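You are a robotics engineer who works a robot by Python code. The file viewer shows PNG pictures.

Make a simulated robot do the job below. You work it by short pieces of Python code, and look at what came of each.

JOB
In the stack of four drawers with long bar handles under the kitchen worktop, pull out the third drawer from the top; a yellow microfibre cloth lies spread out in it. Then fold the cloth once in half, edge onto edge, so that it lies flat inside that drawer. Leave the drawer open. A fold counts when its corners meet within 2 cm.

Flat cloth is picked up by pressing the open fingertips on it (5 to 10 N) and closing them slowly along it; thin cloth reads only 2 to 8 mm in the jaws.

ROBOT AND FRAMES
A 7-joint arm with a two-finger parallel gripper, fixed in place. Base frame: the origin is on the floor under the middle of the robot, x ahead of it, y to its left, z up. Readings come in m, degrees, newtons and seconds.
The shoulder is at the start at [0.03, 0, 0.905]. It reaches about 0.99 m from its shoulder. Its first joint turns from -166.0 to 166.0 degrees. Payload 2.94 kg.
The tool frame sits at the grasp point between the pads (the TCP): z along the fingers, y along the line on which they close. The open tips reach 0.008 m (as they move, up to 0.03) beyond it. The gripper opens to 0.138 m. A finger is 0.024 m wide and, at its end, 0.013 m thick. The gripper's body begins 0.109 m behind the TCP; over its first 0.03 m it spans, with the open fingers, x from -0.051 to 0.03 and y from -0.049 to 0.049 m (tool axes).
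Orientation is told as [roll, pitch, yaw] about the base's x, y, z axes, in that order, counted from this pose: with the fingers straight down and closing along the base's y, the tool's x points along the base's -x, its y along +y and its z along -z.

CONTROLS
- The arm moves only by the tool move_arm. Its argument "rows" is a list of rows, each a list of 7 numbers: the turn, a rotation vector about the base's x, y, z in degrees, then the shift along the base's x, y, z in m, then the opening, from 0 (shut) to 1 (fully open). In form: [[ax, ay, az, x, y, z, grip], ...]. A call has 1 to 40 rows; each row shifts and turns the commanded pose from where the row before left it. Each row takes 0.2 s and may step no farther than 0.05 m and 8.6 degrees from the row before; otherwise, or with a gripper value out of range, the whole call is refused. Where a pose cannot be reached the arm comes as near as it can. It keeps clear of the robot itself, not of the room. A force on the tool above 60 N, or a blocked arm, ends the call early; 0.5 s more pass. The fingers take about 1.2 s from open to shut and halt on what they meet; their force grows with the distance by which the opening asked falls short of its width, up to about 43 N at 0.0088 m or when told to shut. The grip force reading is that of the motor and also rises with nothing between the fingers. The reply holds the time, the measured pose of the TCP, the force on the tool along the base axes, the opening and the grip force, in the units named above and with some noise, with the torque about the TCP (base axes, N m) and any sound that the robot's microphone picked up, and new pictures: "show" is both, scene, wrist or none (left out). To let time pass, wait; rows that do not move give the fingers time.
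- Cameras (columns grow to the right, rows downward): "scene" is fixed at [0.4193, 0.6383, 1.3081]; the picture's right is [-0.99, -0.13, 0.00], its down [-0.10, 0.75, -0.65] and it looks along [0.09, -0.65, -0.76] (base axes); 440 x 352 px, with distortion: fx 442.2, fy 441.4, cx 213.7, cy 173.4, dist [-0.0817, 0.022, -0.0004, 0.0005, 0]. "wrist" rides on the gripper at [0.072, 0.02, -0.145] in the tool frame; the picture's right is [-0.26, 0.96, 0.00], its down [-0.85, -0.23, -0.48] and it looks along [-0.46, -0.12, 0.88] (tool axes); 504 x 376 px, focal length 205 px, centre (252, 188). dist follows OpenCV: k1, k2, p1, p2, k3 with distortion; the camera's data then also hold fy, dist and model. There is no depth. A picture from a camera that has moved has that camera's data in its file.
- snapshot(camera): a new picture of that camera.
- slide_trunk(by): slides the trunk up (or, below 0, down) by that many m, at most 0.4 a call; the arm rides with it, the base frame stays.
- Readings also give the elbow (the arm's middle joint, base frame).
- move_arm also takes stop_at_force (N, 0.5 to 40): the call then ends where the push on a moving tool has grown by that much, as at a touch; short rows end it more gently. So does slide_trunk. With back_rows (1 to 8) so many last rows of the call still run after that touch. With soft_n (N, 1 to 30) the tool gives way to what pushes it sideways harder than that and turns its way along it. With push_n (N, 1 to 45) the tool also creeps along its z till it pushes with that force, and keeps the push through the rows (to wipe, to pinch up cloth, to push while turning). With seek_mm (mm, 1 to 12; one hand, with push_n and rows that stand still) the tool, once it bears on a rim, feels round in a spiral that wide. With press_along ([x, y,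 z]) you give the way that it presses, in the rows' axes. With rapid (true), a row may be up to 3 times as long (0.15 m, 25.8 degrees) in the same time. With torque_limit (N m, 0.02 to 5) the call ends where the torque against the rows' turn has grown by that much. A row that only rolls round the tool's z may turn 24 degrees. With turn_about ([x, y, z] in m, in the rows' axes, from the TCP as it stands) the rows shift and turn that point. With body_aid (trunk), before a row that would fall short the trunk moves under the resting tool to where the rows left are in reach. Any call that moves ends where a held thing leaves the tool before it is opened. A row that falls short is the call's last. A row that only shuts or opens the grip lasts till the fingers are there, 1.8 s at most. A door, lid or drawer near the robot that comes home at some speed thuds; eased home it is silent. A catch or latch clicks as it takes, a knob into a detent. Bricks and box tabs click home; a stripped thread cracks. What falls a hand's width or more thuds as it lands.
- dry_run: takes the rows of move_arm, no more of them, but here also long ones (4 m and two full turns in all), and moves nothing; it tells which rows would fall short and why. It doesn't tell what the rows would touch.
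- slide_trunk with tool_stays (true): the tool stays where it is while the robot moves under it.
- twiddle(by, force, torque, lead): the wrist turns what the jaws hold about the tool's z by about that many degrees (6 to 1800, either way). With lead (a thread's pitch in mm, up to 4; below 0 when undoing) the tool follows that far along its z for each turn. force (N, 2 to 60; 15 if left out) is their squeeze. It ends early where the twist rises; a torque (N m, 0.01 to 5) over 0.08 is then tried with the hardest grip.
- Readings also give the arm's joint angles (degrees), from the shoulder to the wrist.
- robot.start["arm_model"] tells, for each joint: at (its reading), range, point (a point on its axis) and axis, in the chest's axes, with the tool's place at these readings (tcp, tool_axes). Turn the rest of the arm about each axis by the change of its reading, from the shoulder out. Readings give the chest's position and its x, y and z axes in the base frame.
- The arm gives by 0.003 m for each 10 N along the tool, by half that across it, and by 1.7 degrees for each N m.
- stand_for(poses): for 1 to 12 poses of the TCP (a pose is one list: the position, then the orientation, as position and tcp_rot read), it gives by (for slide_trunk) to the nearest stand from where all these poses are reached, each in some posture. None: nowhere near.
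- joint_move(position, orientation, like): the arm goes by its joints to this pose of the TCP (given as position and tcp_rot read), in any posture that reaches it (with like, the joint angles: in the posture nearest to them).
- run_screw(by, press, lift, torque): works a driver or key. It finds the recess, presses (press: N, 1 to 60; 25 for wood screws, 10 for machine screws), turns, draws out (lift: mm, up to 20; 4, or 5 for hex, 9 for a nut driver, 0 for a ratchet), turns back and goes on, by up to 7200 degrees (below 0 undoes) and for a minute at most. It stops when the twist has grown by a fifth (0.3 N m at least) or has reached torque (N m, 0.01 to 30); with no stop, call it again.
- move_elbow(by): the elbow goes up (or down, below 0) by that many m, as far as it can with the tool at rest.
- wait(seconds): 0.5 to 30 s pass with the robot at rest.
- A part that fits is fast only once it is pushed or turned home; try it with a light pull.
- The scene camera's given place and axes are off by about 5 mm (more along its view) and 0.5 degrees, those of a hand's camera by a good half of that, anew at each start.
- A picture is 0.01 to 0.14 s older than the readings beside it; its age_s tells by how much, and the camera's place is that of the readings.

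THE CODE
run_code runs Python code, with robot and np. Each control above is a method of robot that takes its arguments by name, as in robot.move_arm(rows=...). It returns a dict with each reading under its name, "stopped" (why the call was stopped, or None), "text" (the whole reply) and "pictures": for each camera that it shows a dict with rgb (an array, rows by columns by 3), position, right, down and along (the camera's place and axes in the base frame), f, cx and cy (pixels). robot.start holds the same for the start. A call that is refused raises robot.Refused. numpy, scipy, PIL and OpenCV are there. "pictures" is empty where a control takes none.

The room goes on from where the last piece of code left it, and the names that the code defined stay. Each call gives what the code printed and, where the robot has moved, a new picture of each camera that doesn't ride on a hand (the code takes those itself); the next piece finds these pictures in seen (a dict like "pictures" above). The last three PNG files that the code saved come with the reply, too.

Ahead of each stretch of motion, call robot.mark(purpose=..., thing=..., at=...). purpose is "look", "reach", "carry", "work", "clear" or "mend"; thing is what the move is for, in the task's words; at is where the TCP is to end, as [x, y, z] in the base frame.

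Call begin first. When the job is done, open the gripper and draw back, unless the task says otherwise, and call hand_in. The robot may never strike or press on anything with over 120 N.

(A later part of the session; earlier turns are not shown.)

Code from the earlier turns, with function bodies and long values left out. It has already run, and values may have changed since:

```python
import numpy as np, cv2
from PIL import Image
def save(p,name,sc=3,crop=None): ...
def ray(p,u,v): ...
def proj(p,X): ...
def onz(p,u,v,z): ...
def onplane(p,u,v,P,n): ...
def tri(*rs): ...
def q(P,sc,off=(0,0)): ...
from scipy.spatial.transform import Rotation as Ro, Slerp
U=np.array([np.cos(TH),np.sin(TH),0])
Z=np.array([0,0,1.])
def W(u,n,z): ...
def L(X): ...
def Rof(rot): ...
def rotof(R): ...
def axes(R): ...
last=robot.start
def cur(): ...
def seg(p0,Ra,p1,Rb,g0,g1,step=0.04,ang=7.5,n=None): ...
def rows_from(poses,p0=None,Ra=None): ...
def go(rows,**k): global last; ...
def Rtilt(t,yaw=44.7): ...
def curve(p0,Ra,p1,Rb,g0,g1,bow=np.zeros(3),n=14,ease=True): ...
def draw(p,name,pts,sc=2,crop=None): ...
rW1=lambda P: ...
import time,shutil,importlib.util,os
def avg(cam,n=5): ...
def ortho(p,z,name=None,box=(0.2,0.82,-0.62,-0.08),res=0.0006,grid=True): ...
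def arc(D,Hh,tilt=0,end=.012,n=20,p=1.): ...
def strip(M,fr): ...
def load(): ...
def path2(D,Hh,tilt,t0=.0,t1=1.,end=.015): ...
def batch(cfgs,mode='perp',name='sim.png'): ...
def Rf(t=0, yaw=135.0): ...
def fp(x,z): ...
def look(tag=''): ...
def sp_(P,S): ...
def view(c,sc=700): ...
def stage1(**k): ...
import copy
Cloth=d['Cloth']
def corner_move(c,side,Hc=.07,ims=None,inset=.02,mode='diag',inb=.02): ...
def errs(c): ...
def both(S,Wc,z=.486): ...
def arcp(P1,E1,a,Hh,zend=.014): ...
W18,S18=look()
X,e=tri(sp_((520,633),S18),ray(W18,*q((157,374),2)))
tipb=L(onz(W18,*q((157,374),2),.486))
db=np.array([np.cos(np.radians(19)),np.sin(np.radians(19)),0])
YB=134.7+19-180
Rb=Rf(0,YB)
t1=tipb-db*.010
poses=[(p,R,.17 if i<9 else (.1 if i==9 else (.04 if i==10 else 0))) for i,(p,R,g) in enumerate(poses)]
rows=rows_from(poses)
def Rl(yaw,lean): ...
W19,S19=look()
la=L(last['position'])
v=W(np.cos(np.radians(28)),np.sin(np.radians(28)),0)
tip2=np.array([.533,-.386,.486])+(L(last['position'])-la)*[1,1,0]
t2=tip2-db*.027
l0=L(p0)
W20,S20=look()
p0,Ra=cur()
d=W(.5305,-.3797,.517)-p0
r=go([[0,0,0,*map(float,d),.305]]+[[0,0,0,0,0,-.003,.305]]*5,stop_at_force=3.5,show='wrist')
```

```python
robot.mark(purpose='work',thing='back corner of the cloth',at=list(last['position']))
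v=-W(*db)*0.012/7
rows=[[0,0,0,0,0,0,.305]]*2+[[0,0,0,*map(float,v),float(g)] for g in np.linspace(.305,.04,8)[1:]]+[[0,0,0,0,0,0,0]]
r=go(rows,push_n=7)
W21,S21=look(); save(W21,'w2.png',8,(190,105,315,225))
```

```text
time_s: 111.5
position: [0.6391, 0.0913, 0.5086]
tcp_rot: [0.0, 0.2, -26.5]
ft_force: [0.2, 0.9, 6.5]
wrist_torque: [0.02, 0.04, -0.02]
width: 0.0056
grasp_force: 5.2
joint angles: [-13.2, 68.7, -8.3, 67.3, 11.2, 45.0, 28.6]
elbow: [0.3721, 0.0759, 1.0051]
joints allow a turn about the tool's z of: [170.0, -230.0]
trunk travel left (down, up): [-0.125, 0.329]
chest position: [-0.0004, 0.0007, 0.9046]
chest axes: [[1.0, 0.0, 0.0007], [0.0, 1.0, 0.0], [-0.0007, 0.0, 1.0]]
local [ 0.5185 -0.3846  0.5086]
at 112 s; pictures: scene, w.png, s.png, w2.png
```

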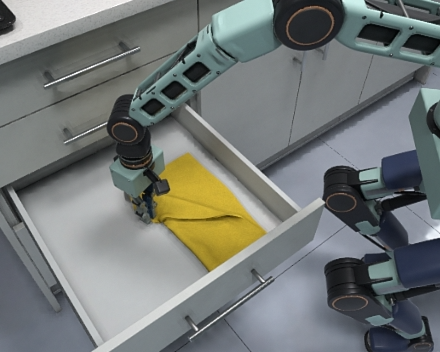

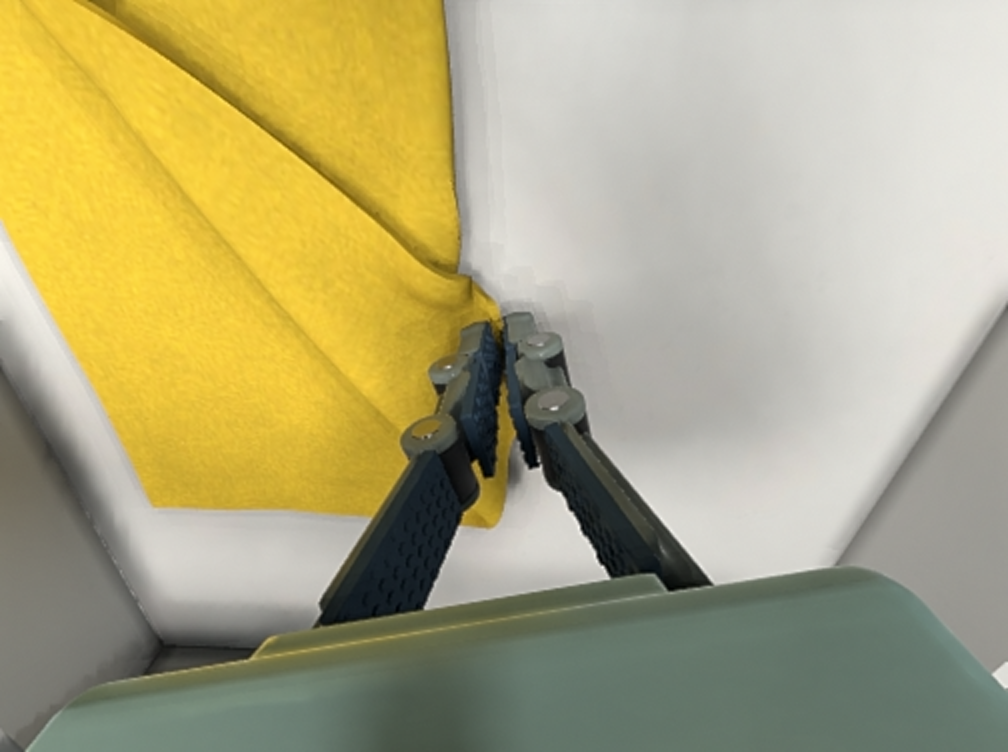

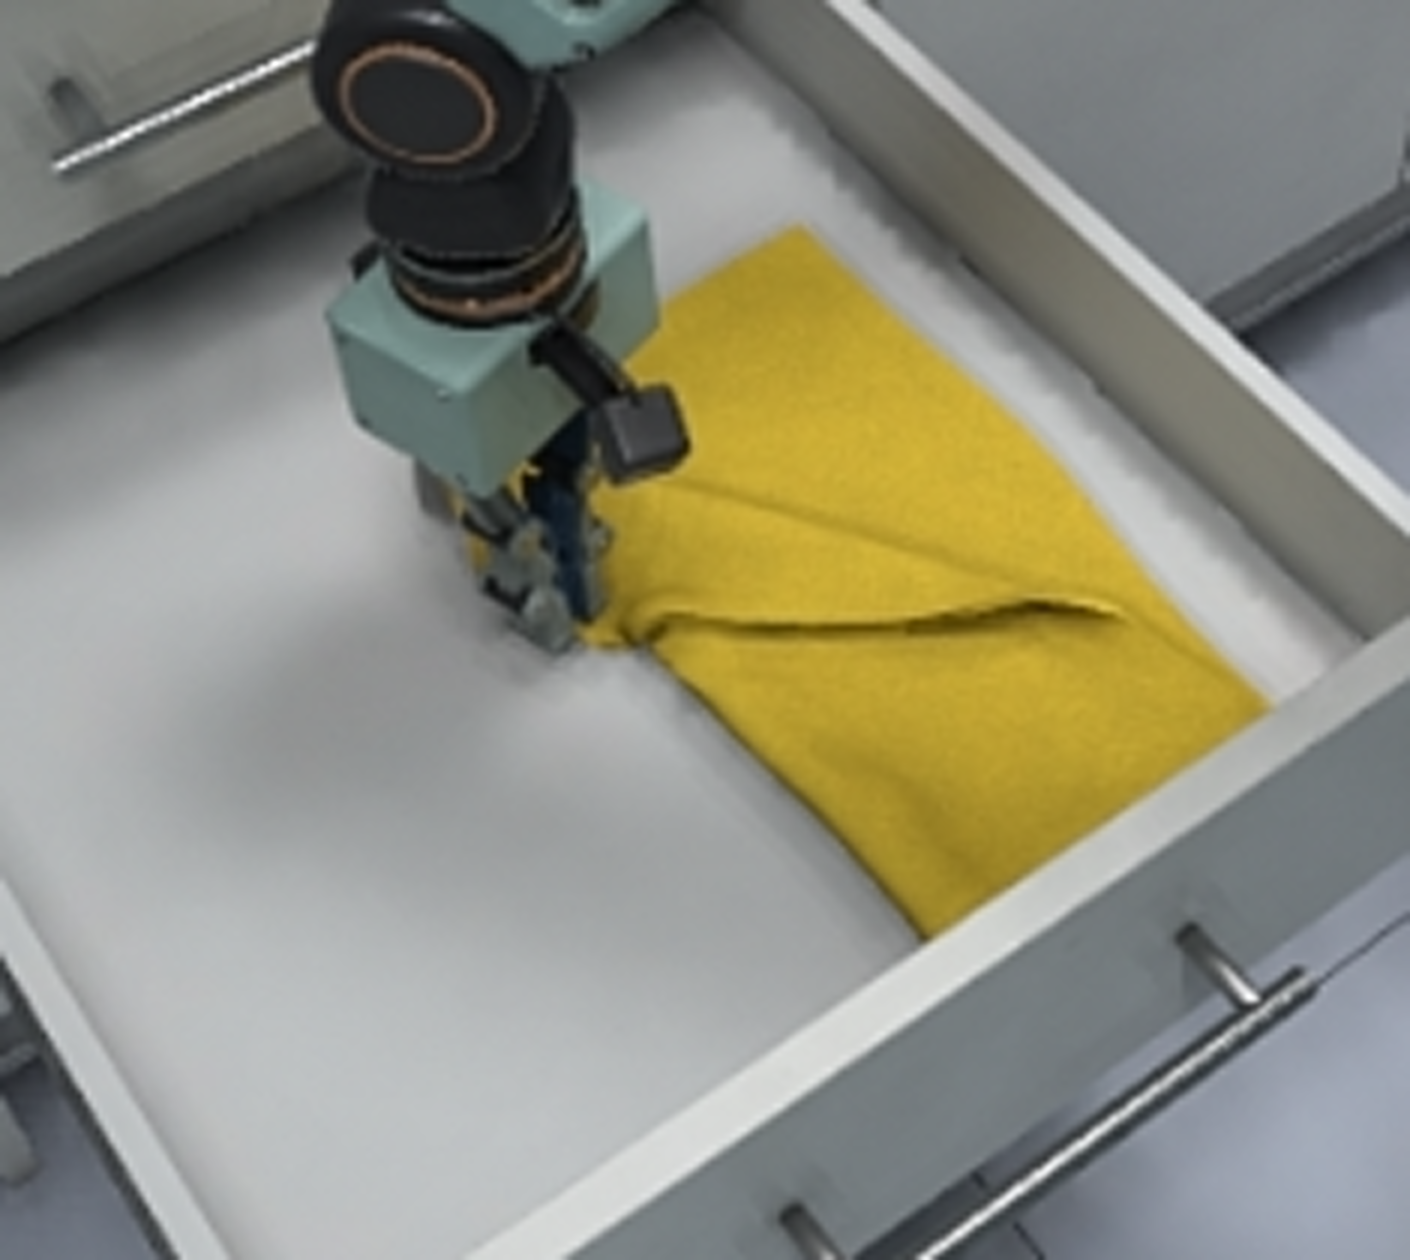

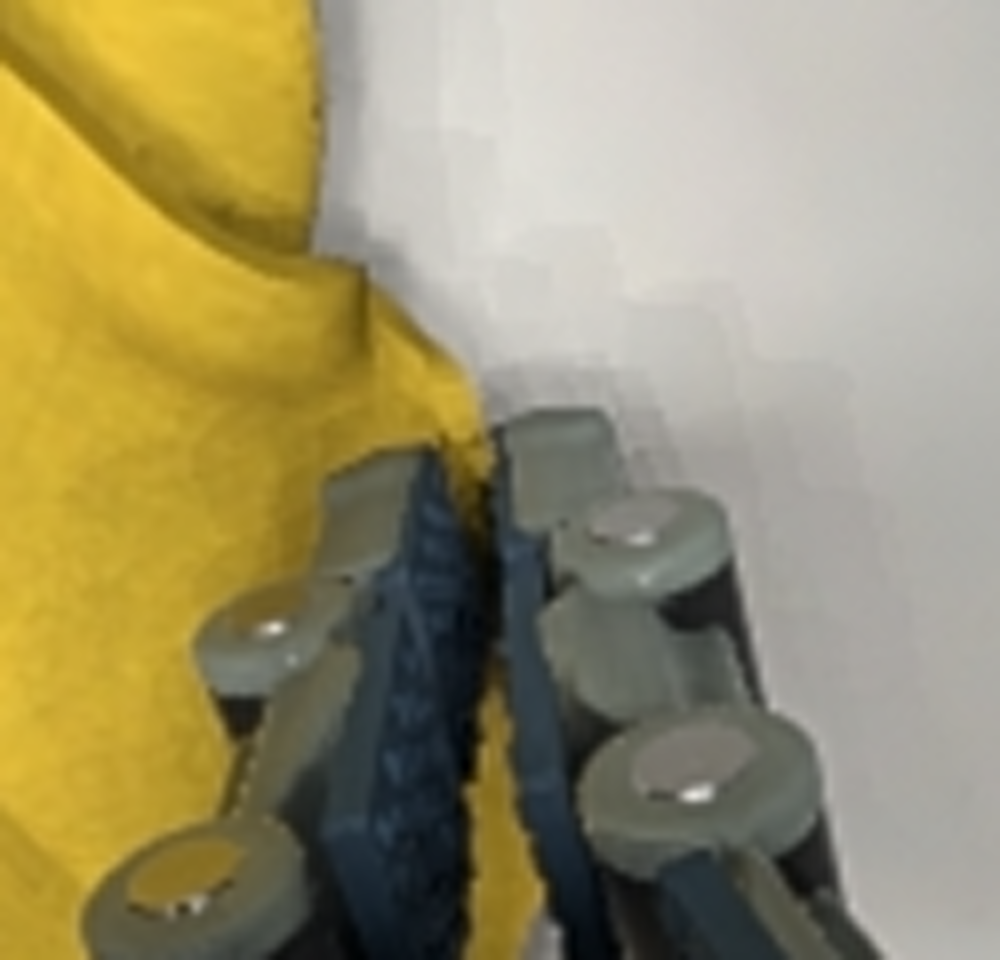

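```python
P1=L(last['position']); E2=np.array([.3605,-.459,0])
robot.mark(purpose='work',thing='back corner of the cloth',at=list(W(E2[0],E2[1],.52)))
p0,Ra=cur()
poses=[(p0,Rb,0),(p0+Z*.002,Rb,0)]
def pose_b(a):
    p,s=arcp(P1,E2,a,.062,.012); return (p,Rl(YB+26.6*s,8*s),0)
poses+=[pose_b(a) for a in (8,18,30,43,56,69,82,94,104)]
r=go(rows_from(poses))
W22,S22=look(); both(S22,W22)
```

```text
time_s: 114.2
position: [0.6005, -0.0109, 0.5704]
tcp_rot: [-2.7, -4.0, -9.7]
ft_force: [0.0, 0.1, 0.8]
wrist_torque: [0.02, 0.02, -0.1]
width: 0.0034
grasp_force: 42.7
joint angles: [-5.4, 53.4, -7.0, 88.0, 3.8, 35.4, 8.1]
elbow: [0.3372, 0.0258, 1.092]
joints allow a turn about the tool's z of: [200.0, -220.0]
trunk travel left (down, up): [-0.125, 0.329]
chest position: [0.0, 0.0007, 0.9046]
chest axes: [[1.0, 0.0, 0.0], [0.0, 1.0, 0.0], [0.0, 0.0, 1.0]]
local [ 0.4192 -0.4301  0.5704]
at 114 s; pictures: scene, w.png, s.png, o.png
```

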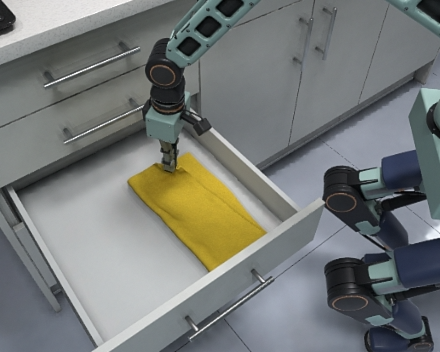

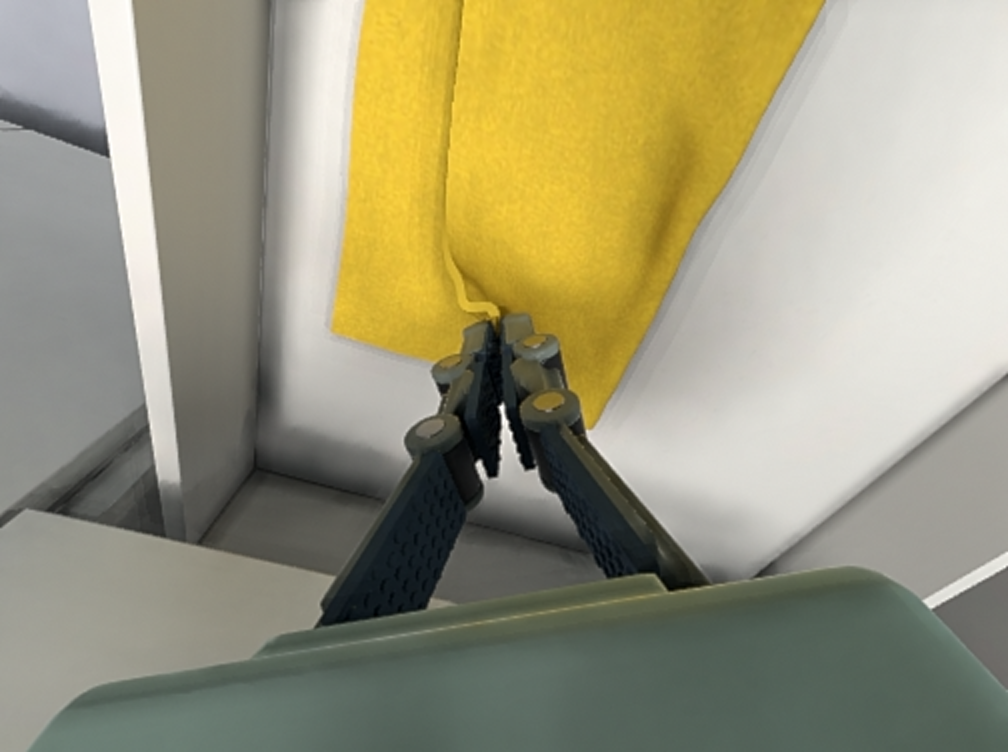

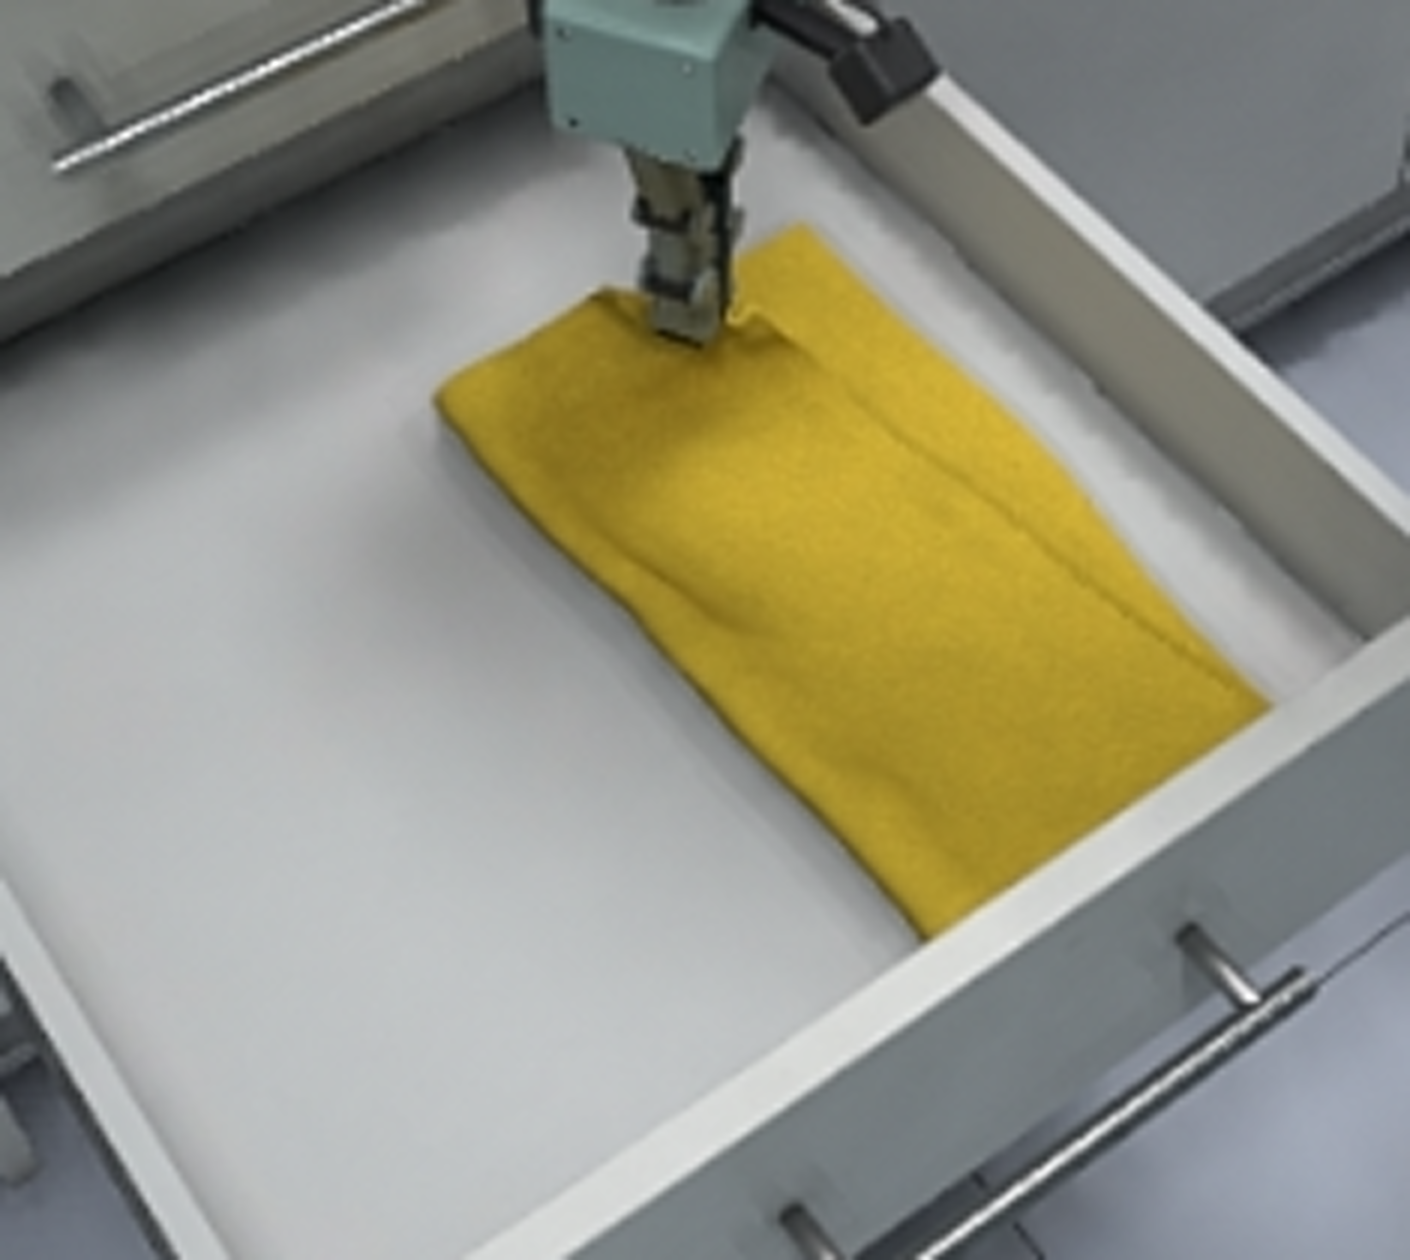

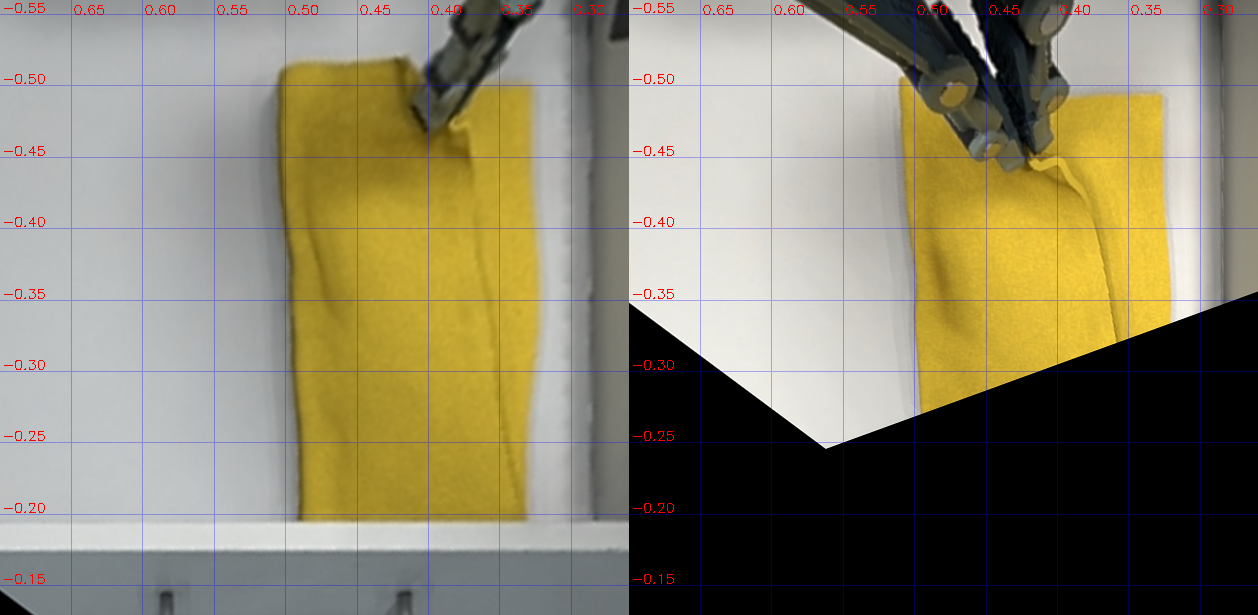

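```python
E2=np.array([.358,-.461,0])
r=go(rows_from([pose_b(a) for a in (112,123,134,145,155,164,172)]))
W23,S23=look(); both(S23,W23)
```

```text
time_s: 116.1
position: [0.5778, -0.0743, 0.5275]
tcp_rot: [-6.0, -5.7, 0.4]
ft_force: [-0.3, 0.1, 0.3]
wrist_torque: [-0.02, -0.02, -0.09]
width: 0.0028
grasp_force: 42.7
joint angles: [0.4, 55.6, -6.3, 94.0, -1.1, 24.4, -2.8]
elbow: [0.3468, -0.0062, 1.0818]
joints allow a turn about the tool's z of: [220.0, -210.0]
trunk travel left (down, up): [-0.125, 0.329]
chest position: [0.0, 0.0007, 0.9046]
chest axes: [[1.0, 0.0, 0.0001], [0.0, 1.0, 0.0], [-0.0001, 0.0, 1.0]]
local [ 0.3584 -0.4592  0.5275]
at 116 s; pictures: scene, w.png, s.png, o.png
```

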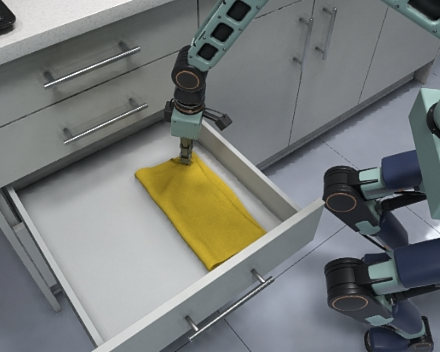

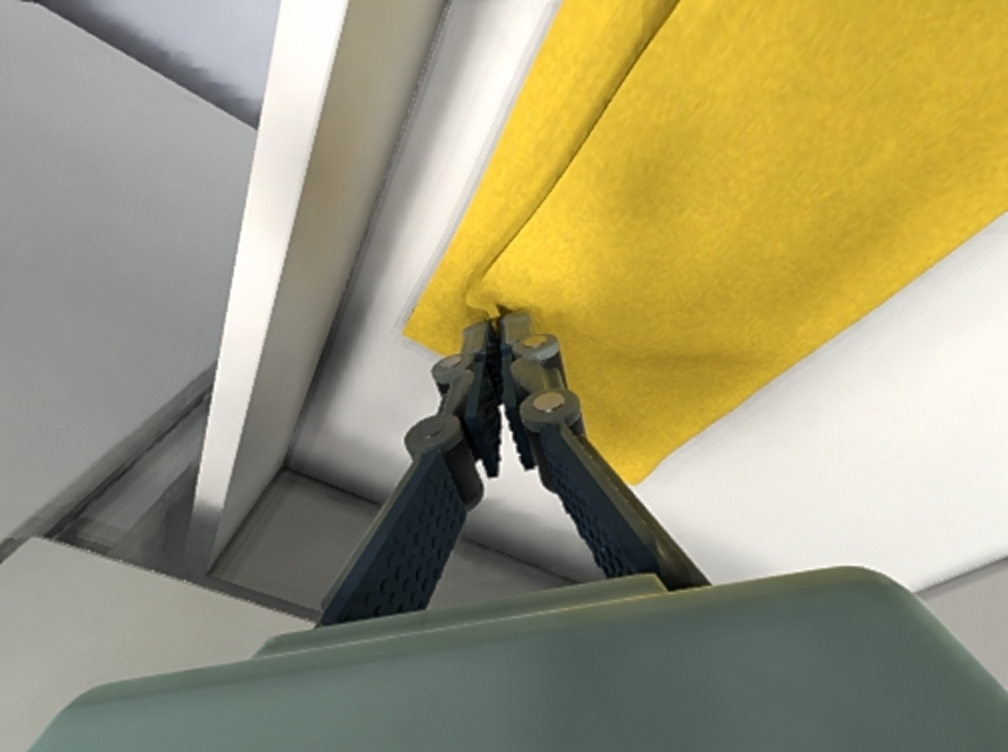

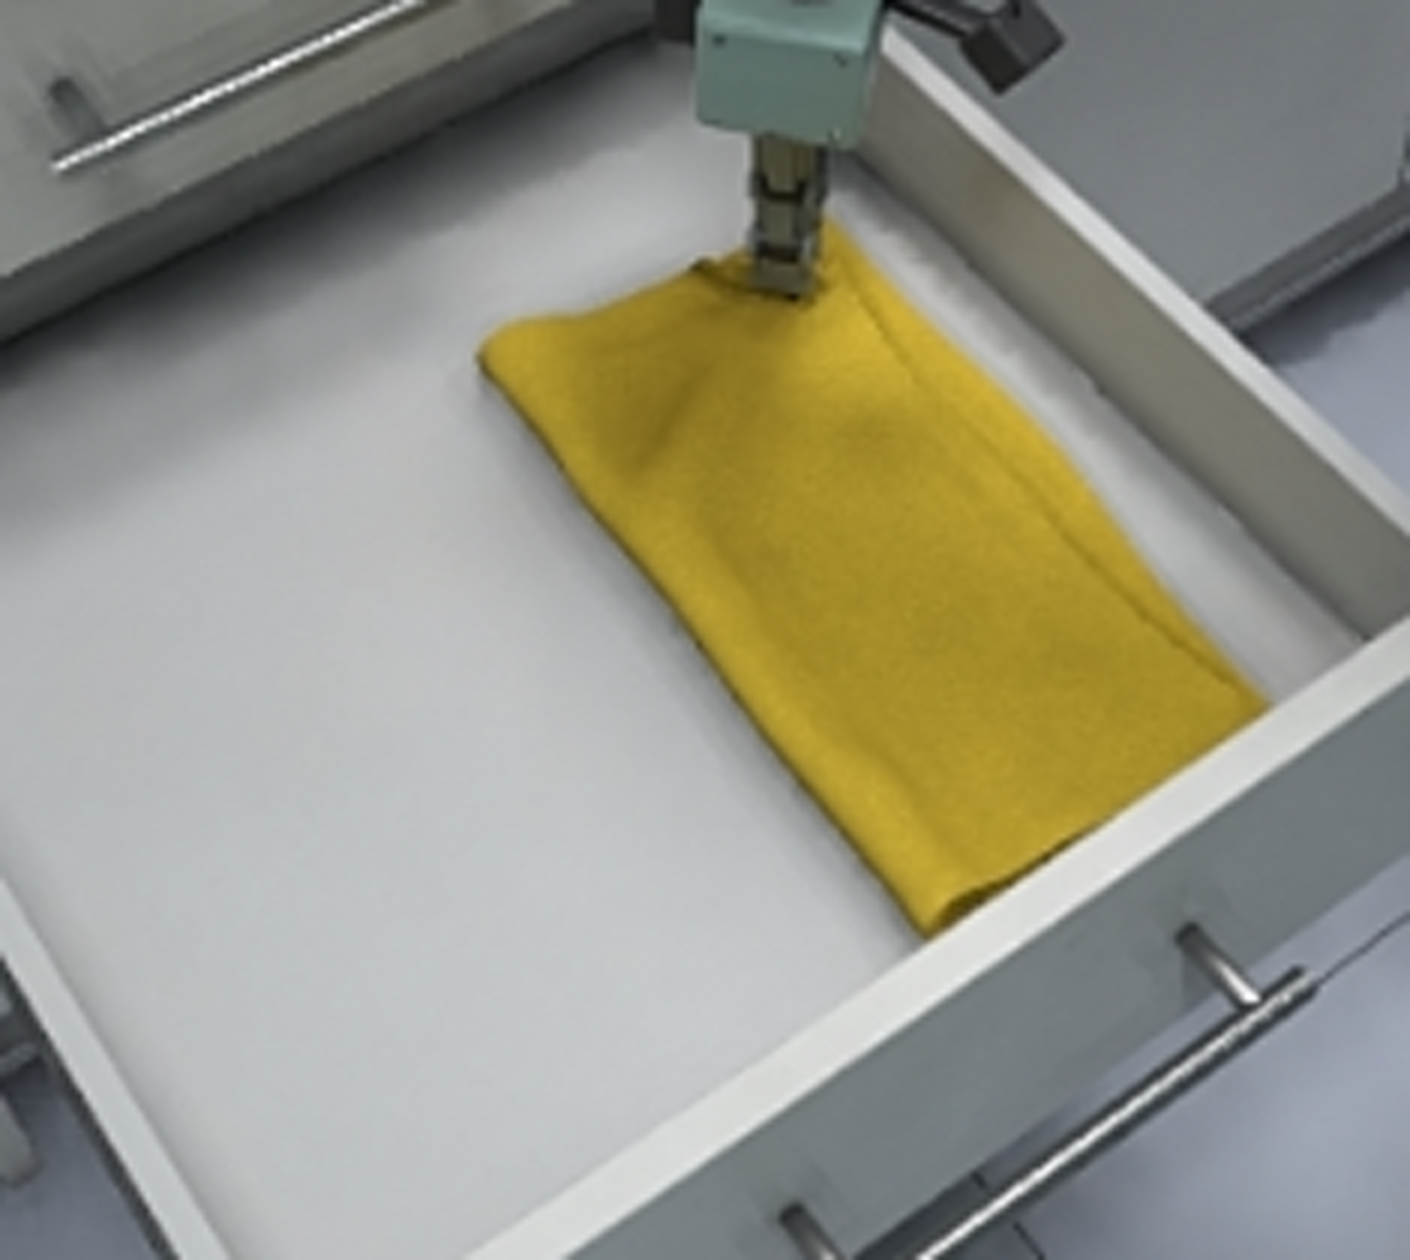

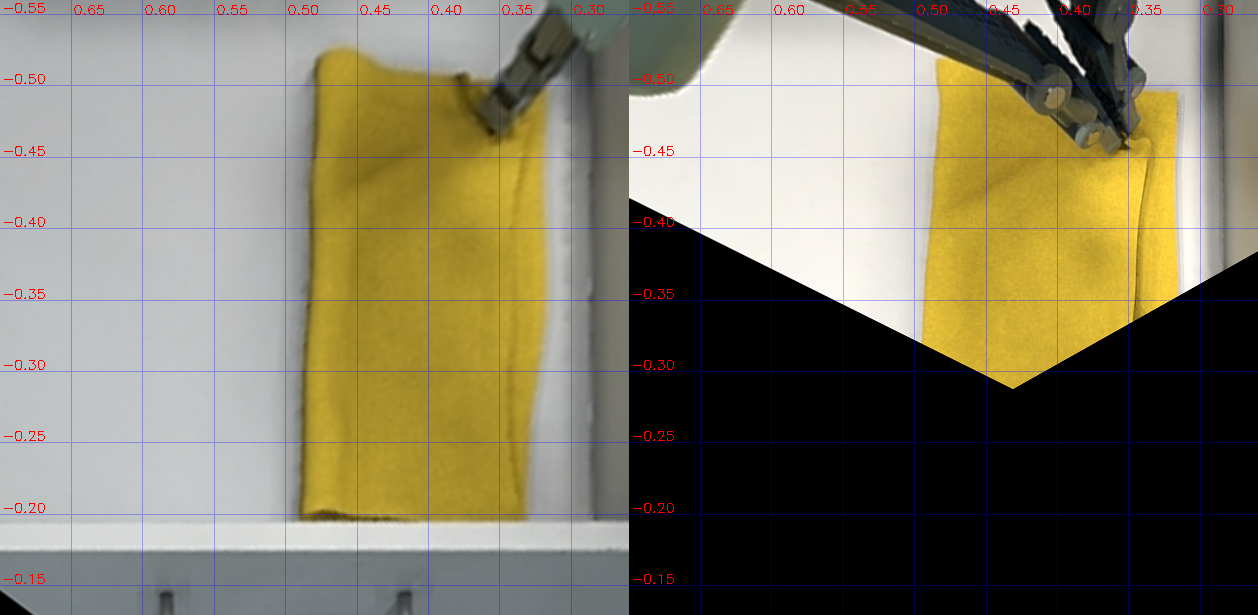

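```python
Re=Rl(0.3,8)
r=go(rows_from([(W(.354,-.4595,.528),Re,0),(W(.349,-.460,.526),Re,0),(W(.345,-.4605,.522),Re,0),(W(.344,-.4605,.519),Re,0)]))
W24,S24=look(); both(S24,W24)
```

```text
time_s: 117.2
position: [0.5688, -0.0853, 0.5194]
tcp_rot: [-5.5, -5.6, 0.7]
ft_force: [0.5, -0.7, 1.1]
wrist_torque: [-0.04, 0.0, -0.11]
width: 0.0028
grasp_force: 43.4
joint angles: [2.8, 55.9, -5.3, 95.4, -1.3, 22.7, -4.8]
elbow: [0.3462, -0.0185, 1.0785]
joints allow a turn about the tool's z of: [230.0, -210.0]
trunk travel left (down, up): [-0.125, 0.329]
chest position: [0.0, 0.0007, 0.9046]
chest axes: [[1.0, 0.0, 0.0], [0.0, 1.0, 0.0], [0.0, 0.0, 1.0]]
local [ 0.3443 -0.4607  0.5194]
at 117 s; pictures: scene, w.png, s.png, o.png
```

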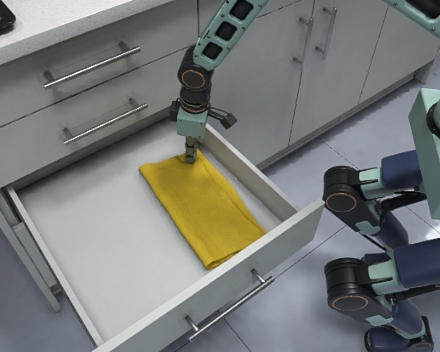

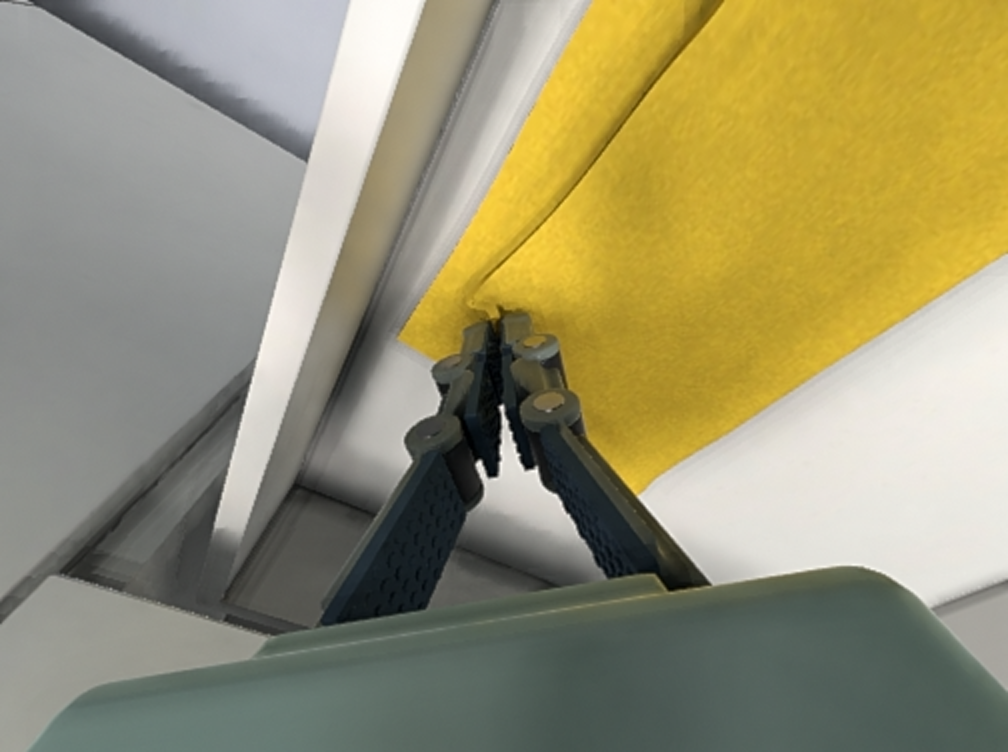

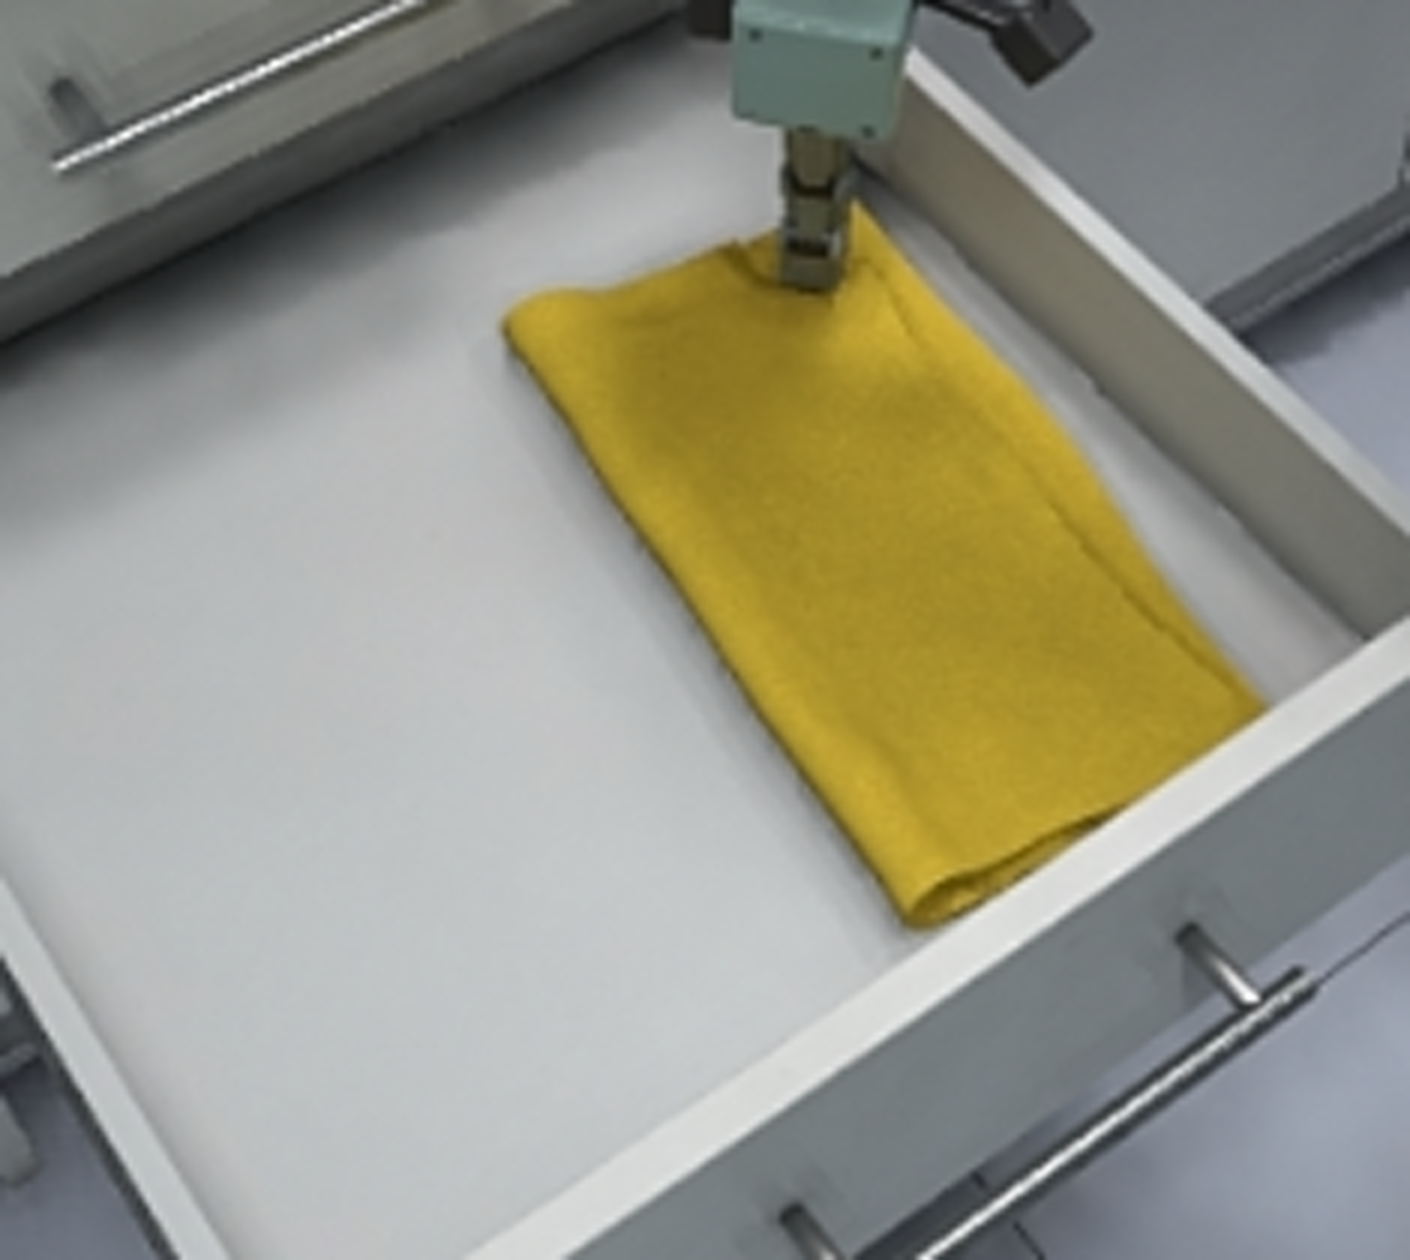

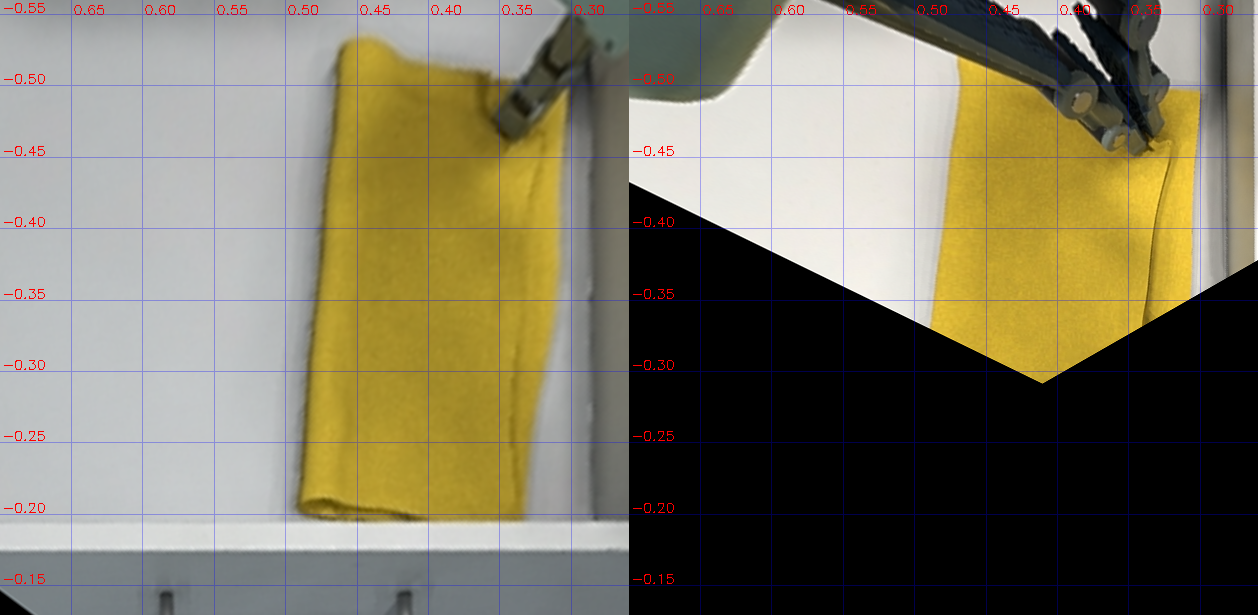

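```python
def folded(gap=.014,**k):
    c=Cloth(**k);n=c.n;Lc=c.L;r_=.006
    x=c.X0[:,0];a=(Lc+gap-np.pi*r_)/2
    X=c.X
    for i in range(len(X)):
        s=x[i]-a
        if s<=0: continue
        if s<np.pi*r_: X[i,0]=a+r_*np.sin(s/r_);X[i,2]=r_*(1-np.cos(s/r_))
        else: X[i,0]=a-(s-np.pi*r_);X[i,2]=max(.0045,2*r_-(s-np.pi*r_)*.2)
    c.rest(.8);return c
def gaps(c):
    n=c.n;return 'back',(c.X[(n-1)*n]-c.X[0])[:2].round(3),'mid',(c.X[(n-1)*n+n//2]-c.X[n//2])[:2].round(3),'front',(c.X[-1]-c.X[n-1])[:2].round(3),'BR',c.X[0,:2].round(3)
def trial(c0,pp):
    c=copy.deepcopy(c0);n=c.n;c.pin=np.array([(n-3)*n+2]);c.P=c.X[c.pin[0]].copy();c.loc=np.zeros((1,3));c.rv=np.zeros(3);P=c.P.copy()
    ims=[]
    for seg_ in pp:
        c.move([P+np.array(a) for a in seg_],v=.1);ims.append(view(c))
    c.rest(.5);ims.append(view(c));return c,ims
paths={'low':[[(0,0,.008)],[(-.015,0,.006)]],
 'up5':[[(0,.008,.055)],[(-.008,.003,.03),(-.015,0,.006)]],
 'up9':[[(.015,.01,.05),(.035,.025,.09)],[(.01,.012,.055),(-.006,.003,.025),(-.015,0,.006)]],
 'up9b':[[(.01,.008,.05),(.022,.018,.09)],[(.008,.01,.05),(-.006,.003,.022),(-.015,0,.006)]],
 'up11':[[(.015,.012,.06),(.04,.03,.115)],[(.015,.015,.06),(-.005,.003,.022),(-.015,0,.006)]]}
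t0=time.time();rowsim=[]
c0=folded(c=.011,ks=8.,mu=.35,muc=.8);print(gaps(c0))
for k,pp in paths.items():
    c,ims=trial(c0,pp);print(k,gaps(c),round(time.time()-t0));rowsim.append(np.vstack([ims[0],ims[-1]]))
Image.fromarray(np.hstack(rowsim)).save('sim.png')
```

```text
('back', array([0.015, 0.   ]), 'mid', array([0.015, 0.   ]), 'front', array([ 0.015, -0.   ]), 'BR', array([ 0.002, -0.162]))
low ('back', array([0.007, 0.002]), 'mid', array([0.014, 0.001]), 'front', array([ 0.015, -0.   ]), 'BR', array([-0.006, -0.16 ])) 3
up5 ('back', array([0.016, 0.004]), 'mid', array([0.012, 0.002]), 'front', array([0.015, 0.001]), 'BR', array([ 0.002, -0.162])) 8
up9 ('back', array([0.058, 0.008]), 'mid', array([ 0.014, -0.   ]), 'front', array([ 0.014, -0.   ]), 'BR', array([ 0.003, -0.163])) 15
up9b ('back', array([0.037, 0.003]), 'mid', array([ 0.014, -0.003]), 'front', array([ 0.013, -0.003]), 'BR', array([ 0.002, -0.162])) 22
up11 ('back', array([0.051, 0.003]), 'mid', array([ 0.014, -0.004]), 'front', array([ 0.013, -0.005]), 'BR', array([ 0.002, -0.162])) 29
at 117 s; pictures: sim.png
```

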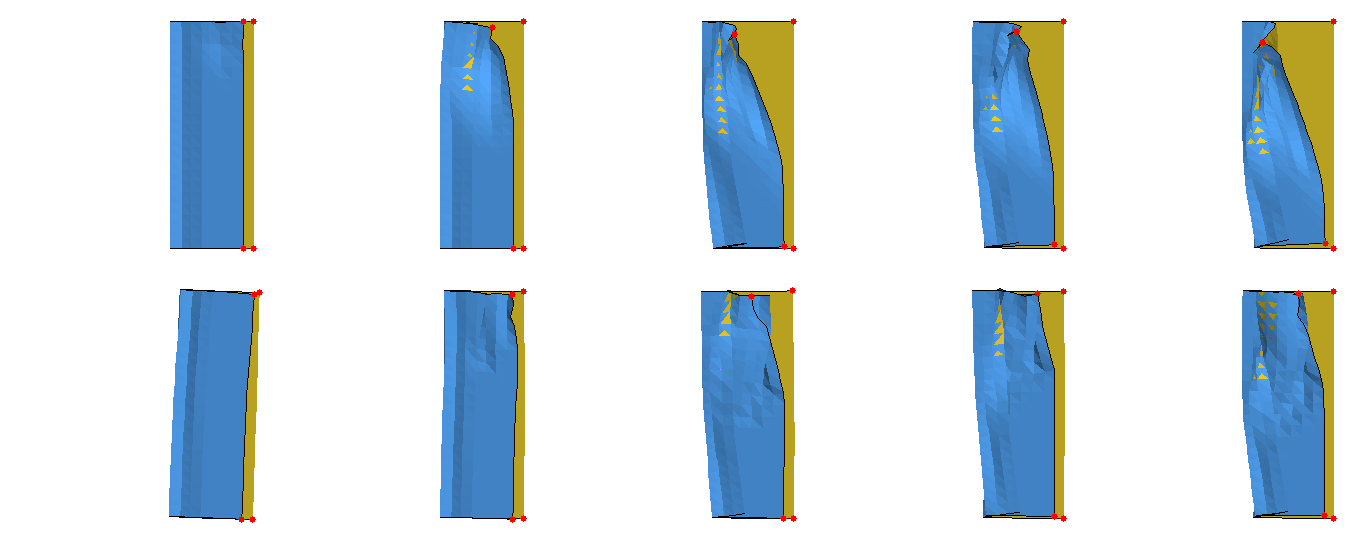

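```python
def trial(c0,pp):
    c=copy.deepcopy(c0);n=c.n;c.pin=np.array([(n-1-i)*n+j for i in range(4) for j in range(4) if i+j<=3]);c.P=c.X[(n-3)*n+2].copy();c.loc=c.X[c.pin]-c.P;c.rv=np.zeros(3);P=c.P.copy()
    ims=[]
    for seg_ in pp:
        c.move([P+np.array(a) for a in seg_],v=.1);ims.append(view(c))
    c.rest(.5);ims.append(view(c));return c,ims
paths={'low':[[(0,0,.008)],[(-.015,0,.006)]],
 'up4':[[(0.002,.004,.045)],[(-.006,.002,.03),(-.015,0,.006)]],
 'up6':[[(0.004,.008,.06)],[(-.006,.003,.035),(-.015,0,.006)]],
 'up7':[[(0.008,.012,.075)],[(-.004,.004,.04),(-.015,0,.006)]],
 'up9b':[[(.01,.008,.05),(.022,.018,.09)],[(.008,.01,.05),(-.006,.003,.022),(-.015,0,.006)]]}
t0=time.time();rowsim=[]
c0=folded(c=.011,ks=12.,mu=.25,muc=.8);print(gaps(c0))
for k,pp in paths.items():
    c,ims=trial(c0,pp);print(k,gaps(c),round(time.time()-t0));rowsim.append(np.vstack([ims[0],ims[-1]]))
Image.fromarray(np.hstack(rowsim)).save('sim.png')
```

```text
('back', array([ 0.014, -0.   ]), 'mid', array([0.014, 0.   ]), 'front', array([0.014, 0.   ]), 'BR', array([ 0.002, -0.162]))
low ('back', array([0.009, 0.001]), 'mid', array([0.014, 0.   ]), 'front', array([ 0.014, -0.001]), 'BR', array([-0.01 , -0.161])) 5
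up4 ('back', array([0.006, 0.002]), 'mid', array([0.013, 0.001]), 'front', array([0.015, 0.   ]), 'BR', array([-0.004, -0.164])) 9
up6 ('back', array([0.003, 0.005]), 'mid', array([0.013, 0.001]), 'front', array([0.015, 0.   ]), 'BR', array([-0.003, -0.166])) 14
up7 ('back', array([-0.002,  0.008]), 'mid', array([0.013, 0.002]), 'front', array([ 0.014, -0.   ]), 'BR', array([-0.   , -0.168])) 20
up9b ('back', array([0.006, 0.001]), 'mid', array([0.012, 0.001]), 'front', array([ 0.013, -0.001]), 'BR', array([-0.   , -0.167])) 27
at 117 s; pictures: sim.png
```

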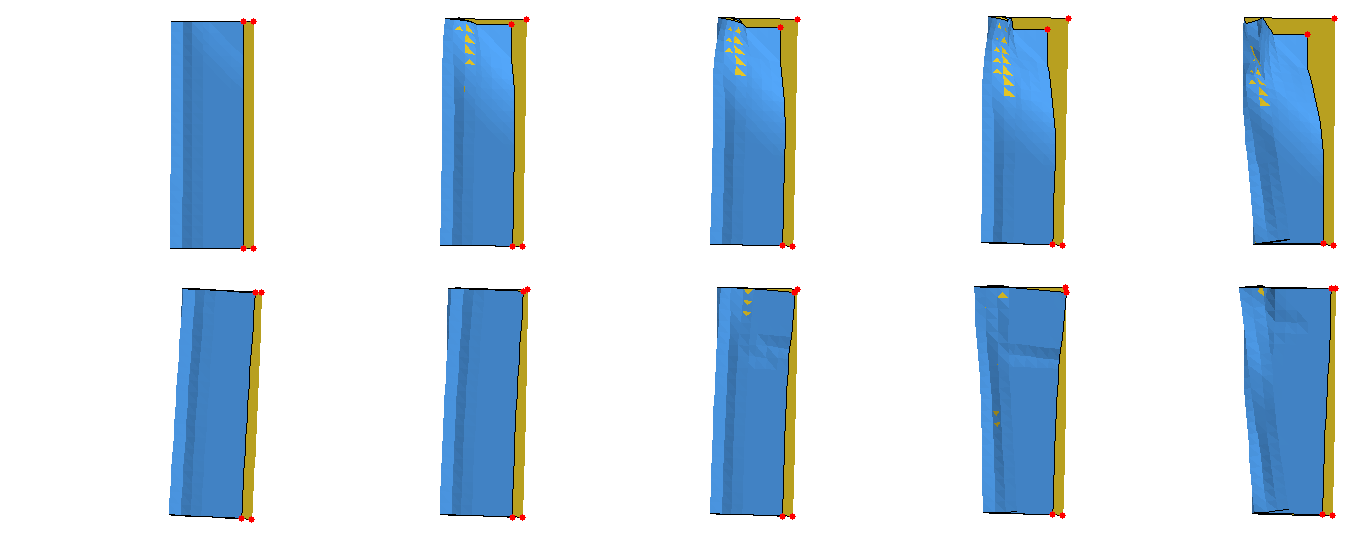

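```python
robot.mark(purpose='mend',thing='back corner of the cloth',at=list(W(.333,-.462,.519)))
r=go(rows_from([(W(.345,-.460,.527),Re,0),(W(.347,-.458,.541),Re,0),(W(.349,-.455,.556),Re,0),(W(.350,-.453,.568),Re,0),(W(.350,-.452,.575),Re,0)]))
W25,S25=look(); both(S25,W25)
```

```text
time_s: 118.6
position: [0.5665, -0.0746, 0.5755]
tcp_rot: [-5.6, -5.2, 0.6]
ft_force: [0.4, -0.4, -0.6]
wrist_torque: [0.02, 0.04, -0.05]
width: 0.0028
grasp_force: 42.7
joint angles: [1.1, 48.7, -5.9, 97.8, -1.4, 27.9, -3.9]
elbow: [0.3242, -0.0111, 1.1169]
joints allow a turn about the tool's z of: [220.0, -210.0]
trunk travel left (down, up): [-0.125, 0.329]
chest position: [0.0, 0.0007, 0.9046]
chest axes: [[1.0, 0.0, 0.0], [0.0, 1.0, 0.0], [0.0, 0.0, 1.0]]
local [ 0.3502 -0.4515  0.5755]
at 119 s; pictures: scene, w.png, s.png, o.png
```

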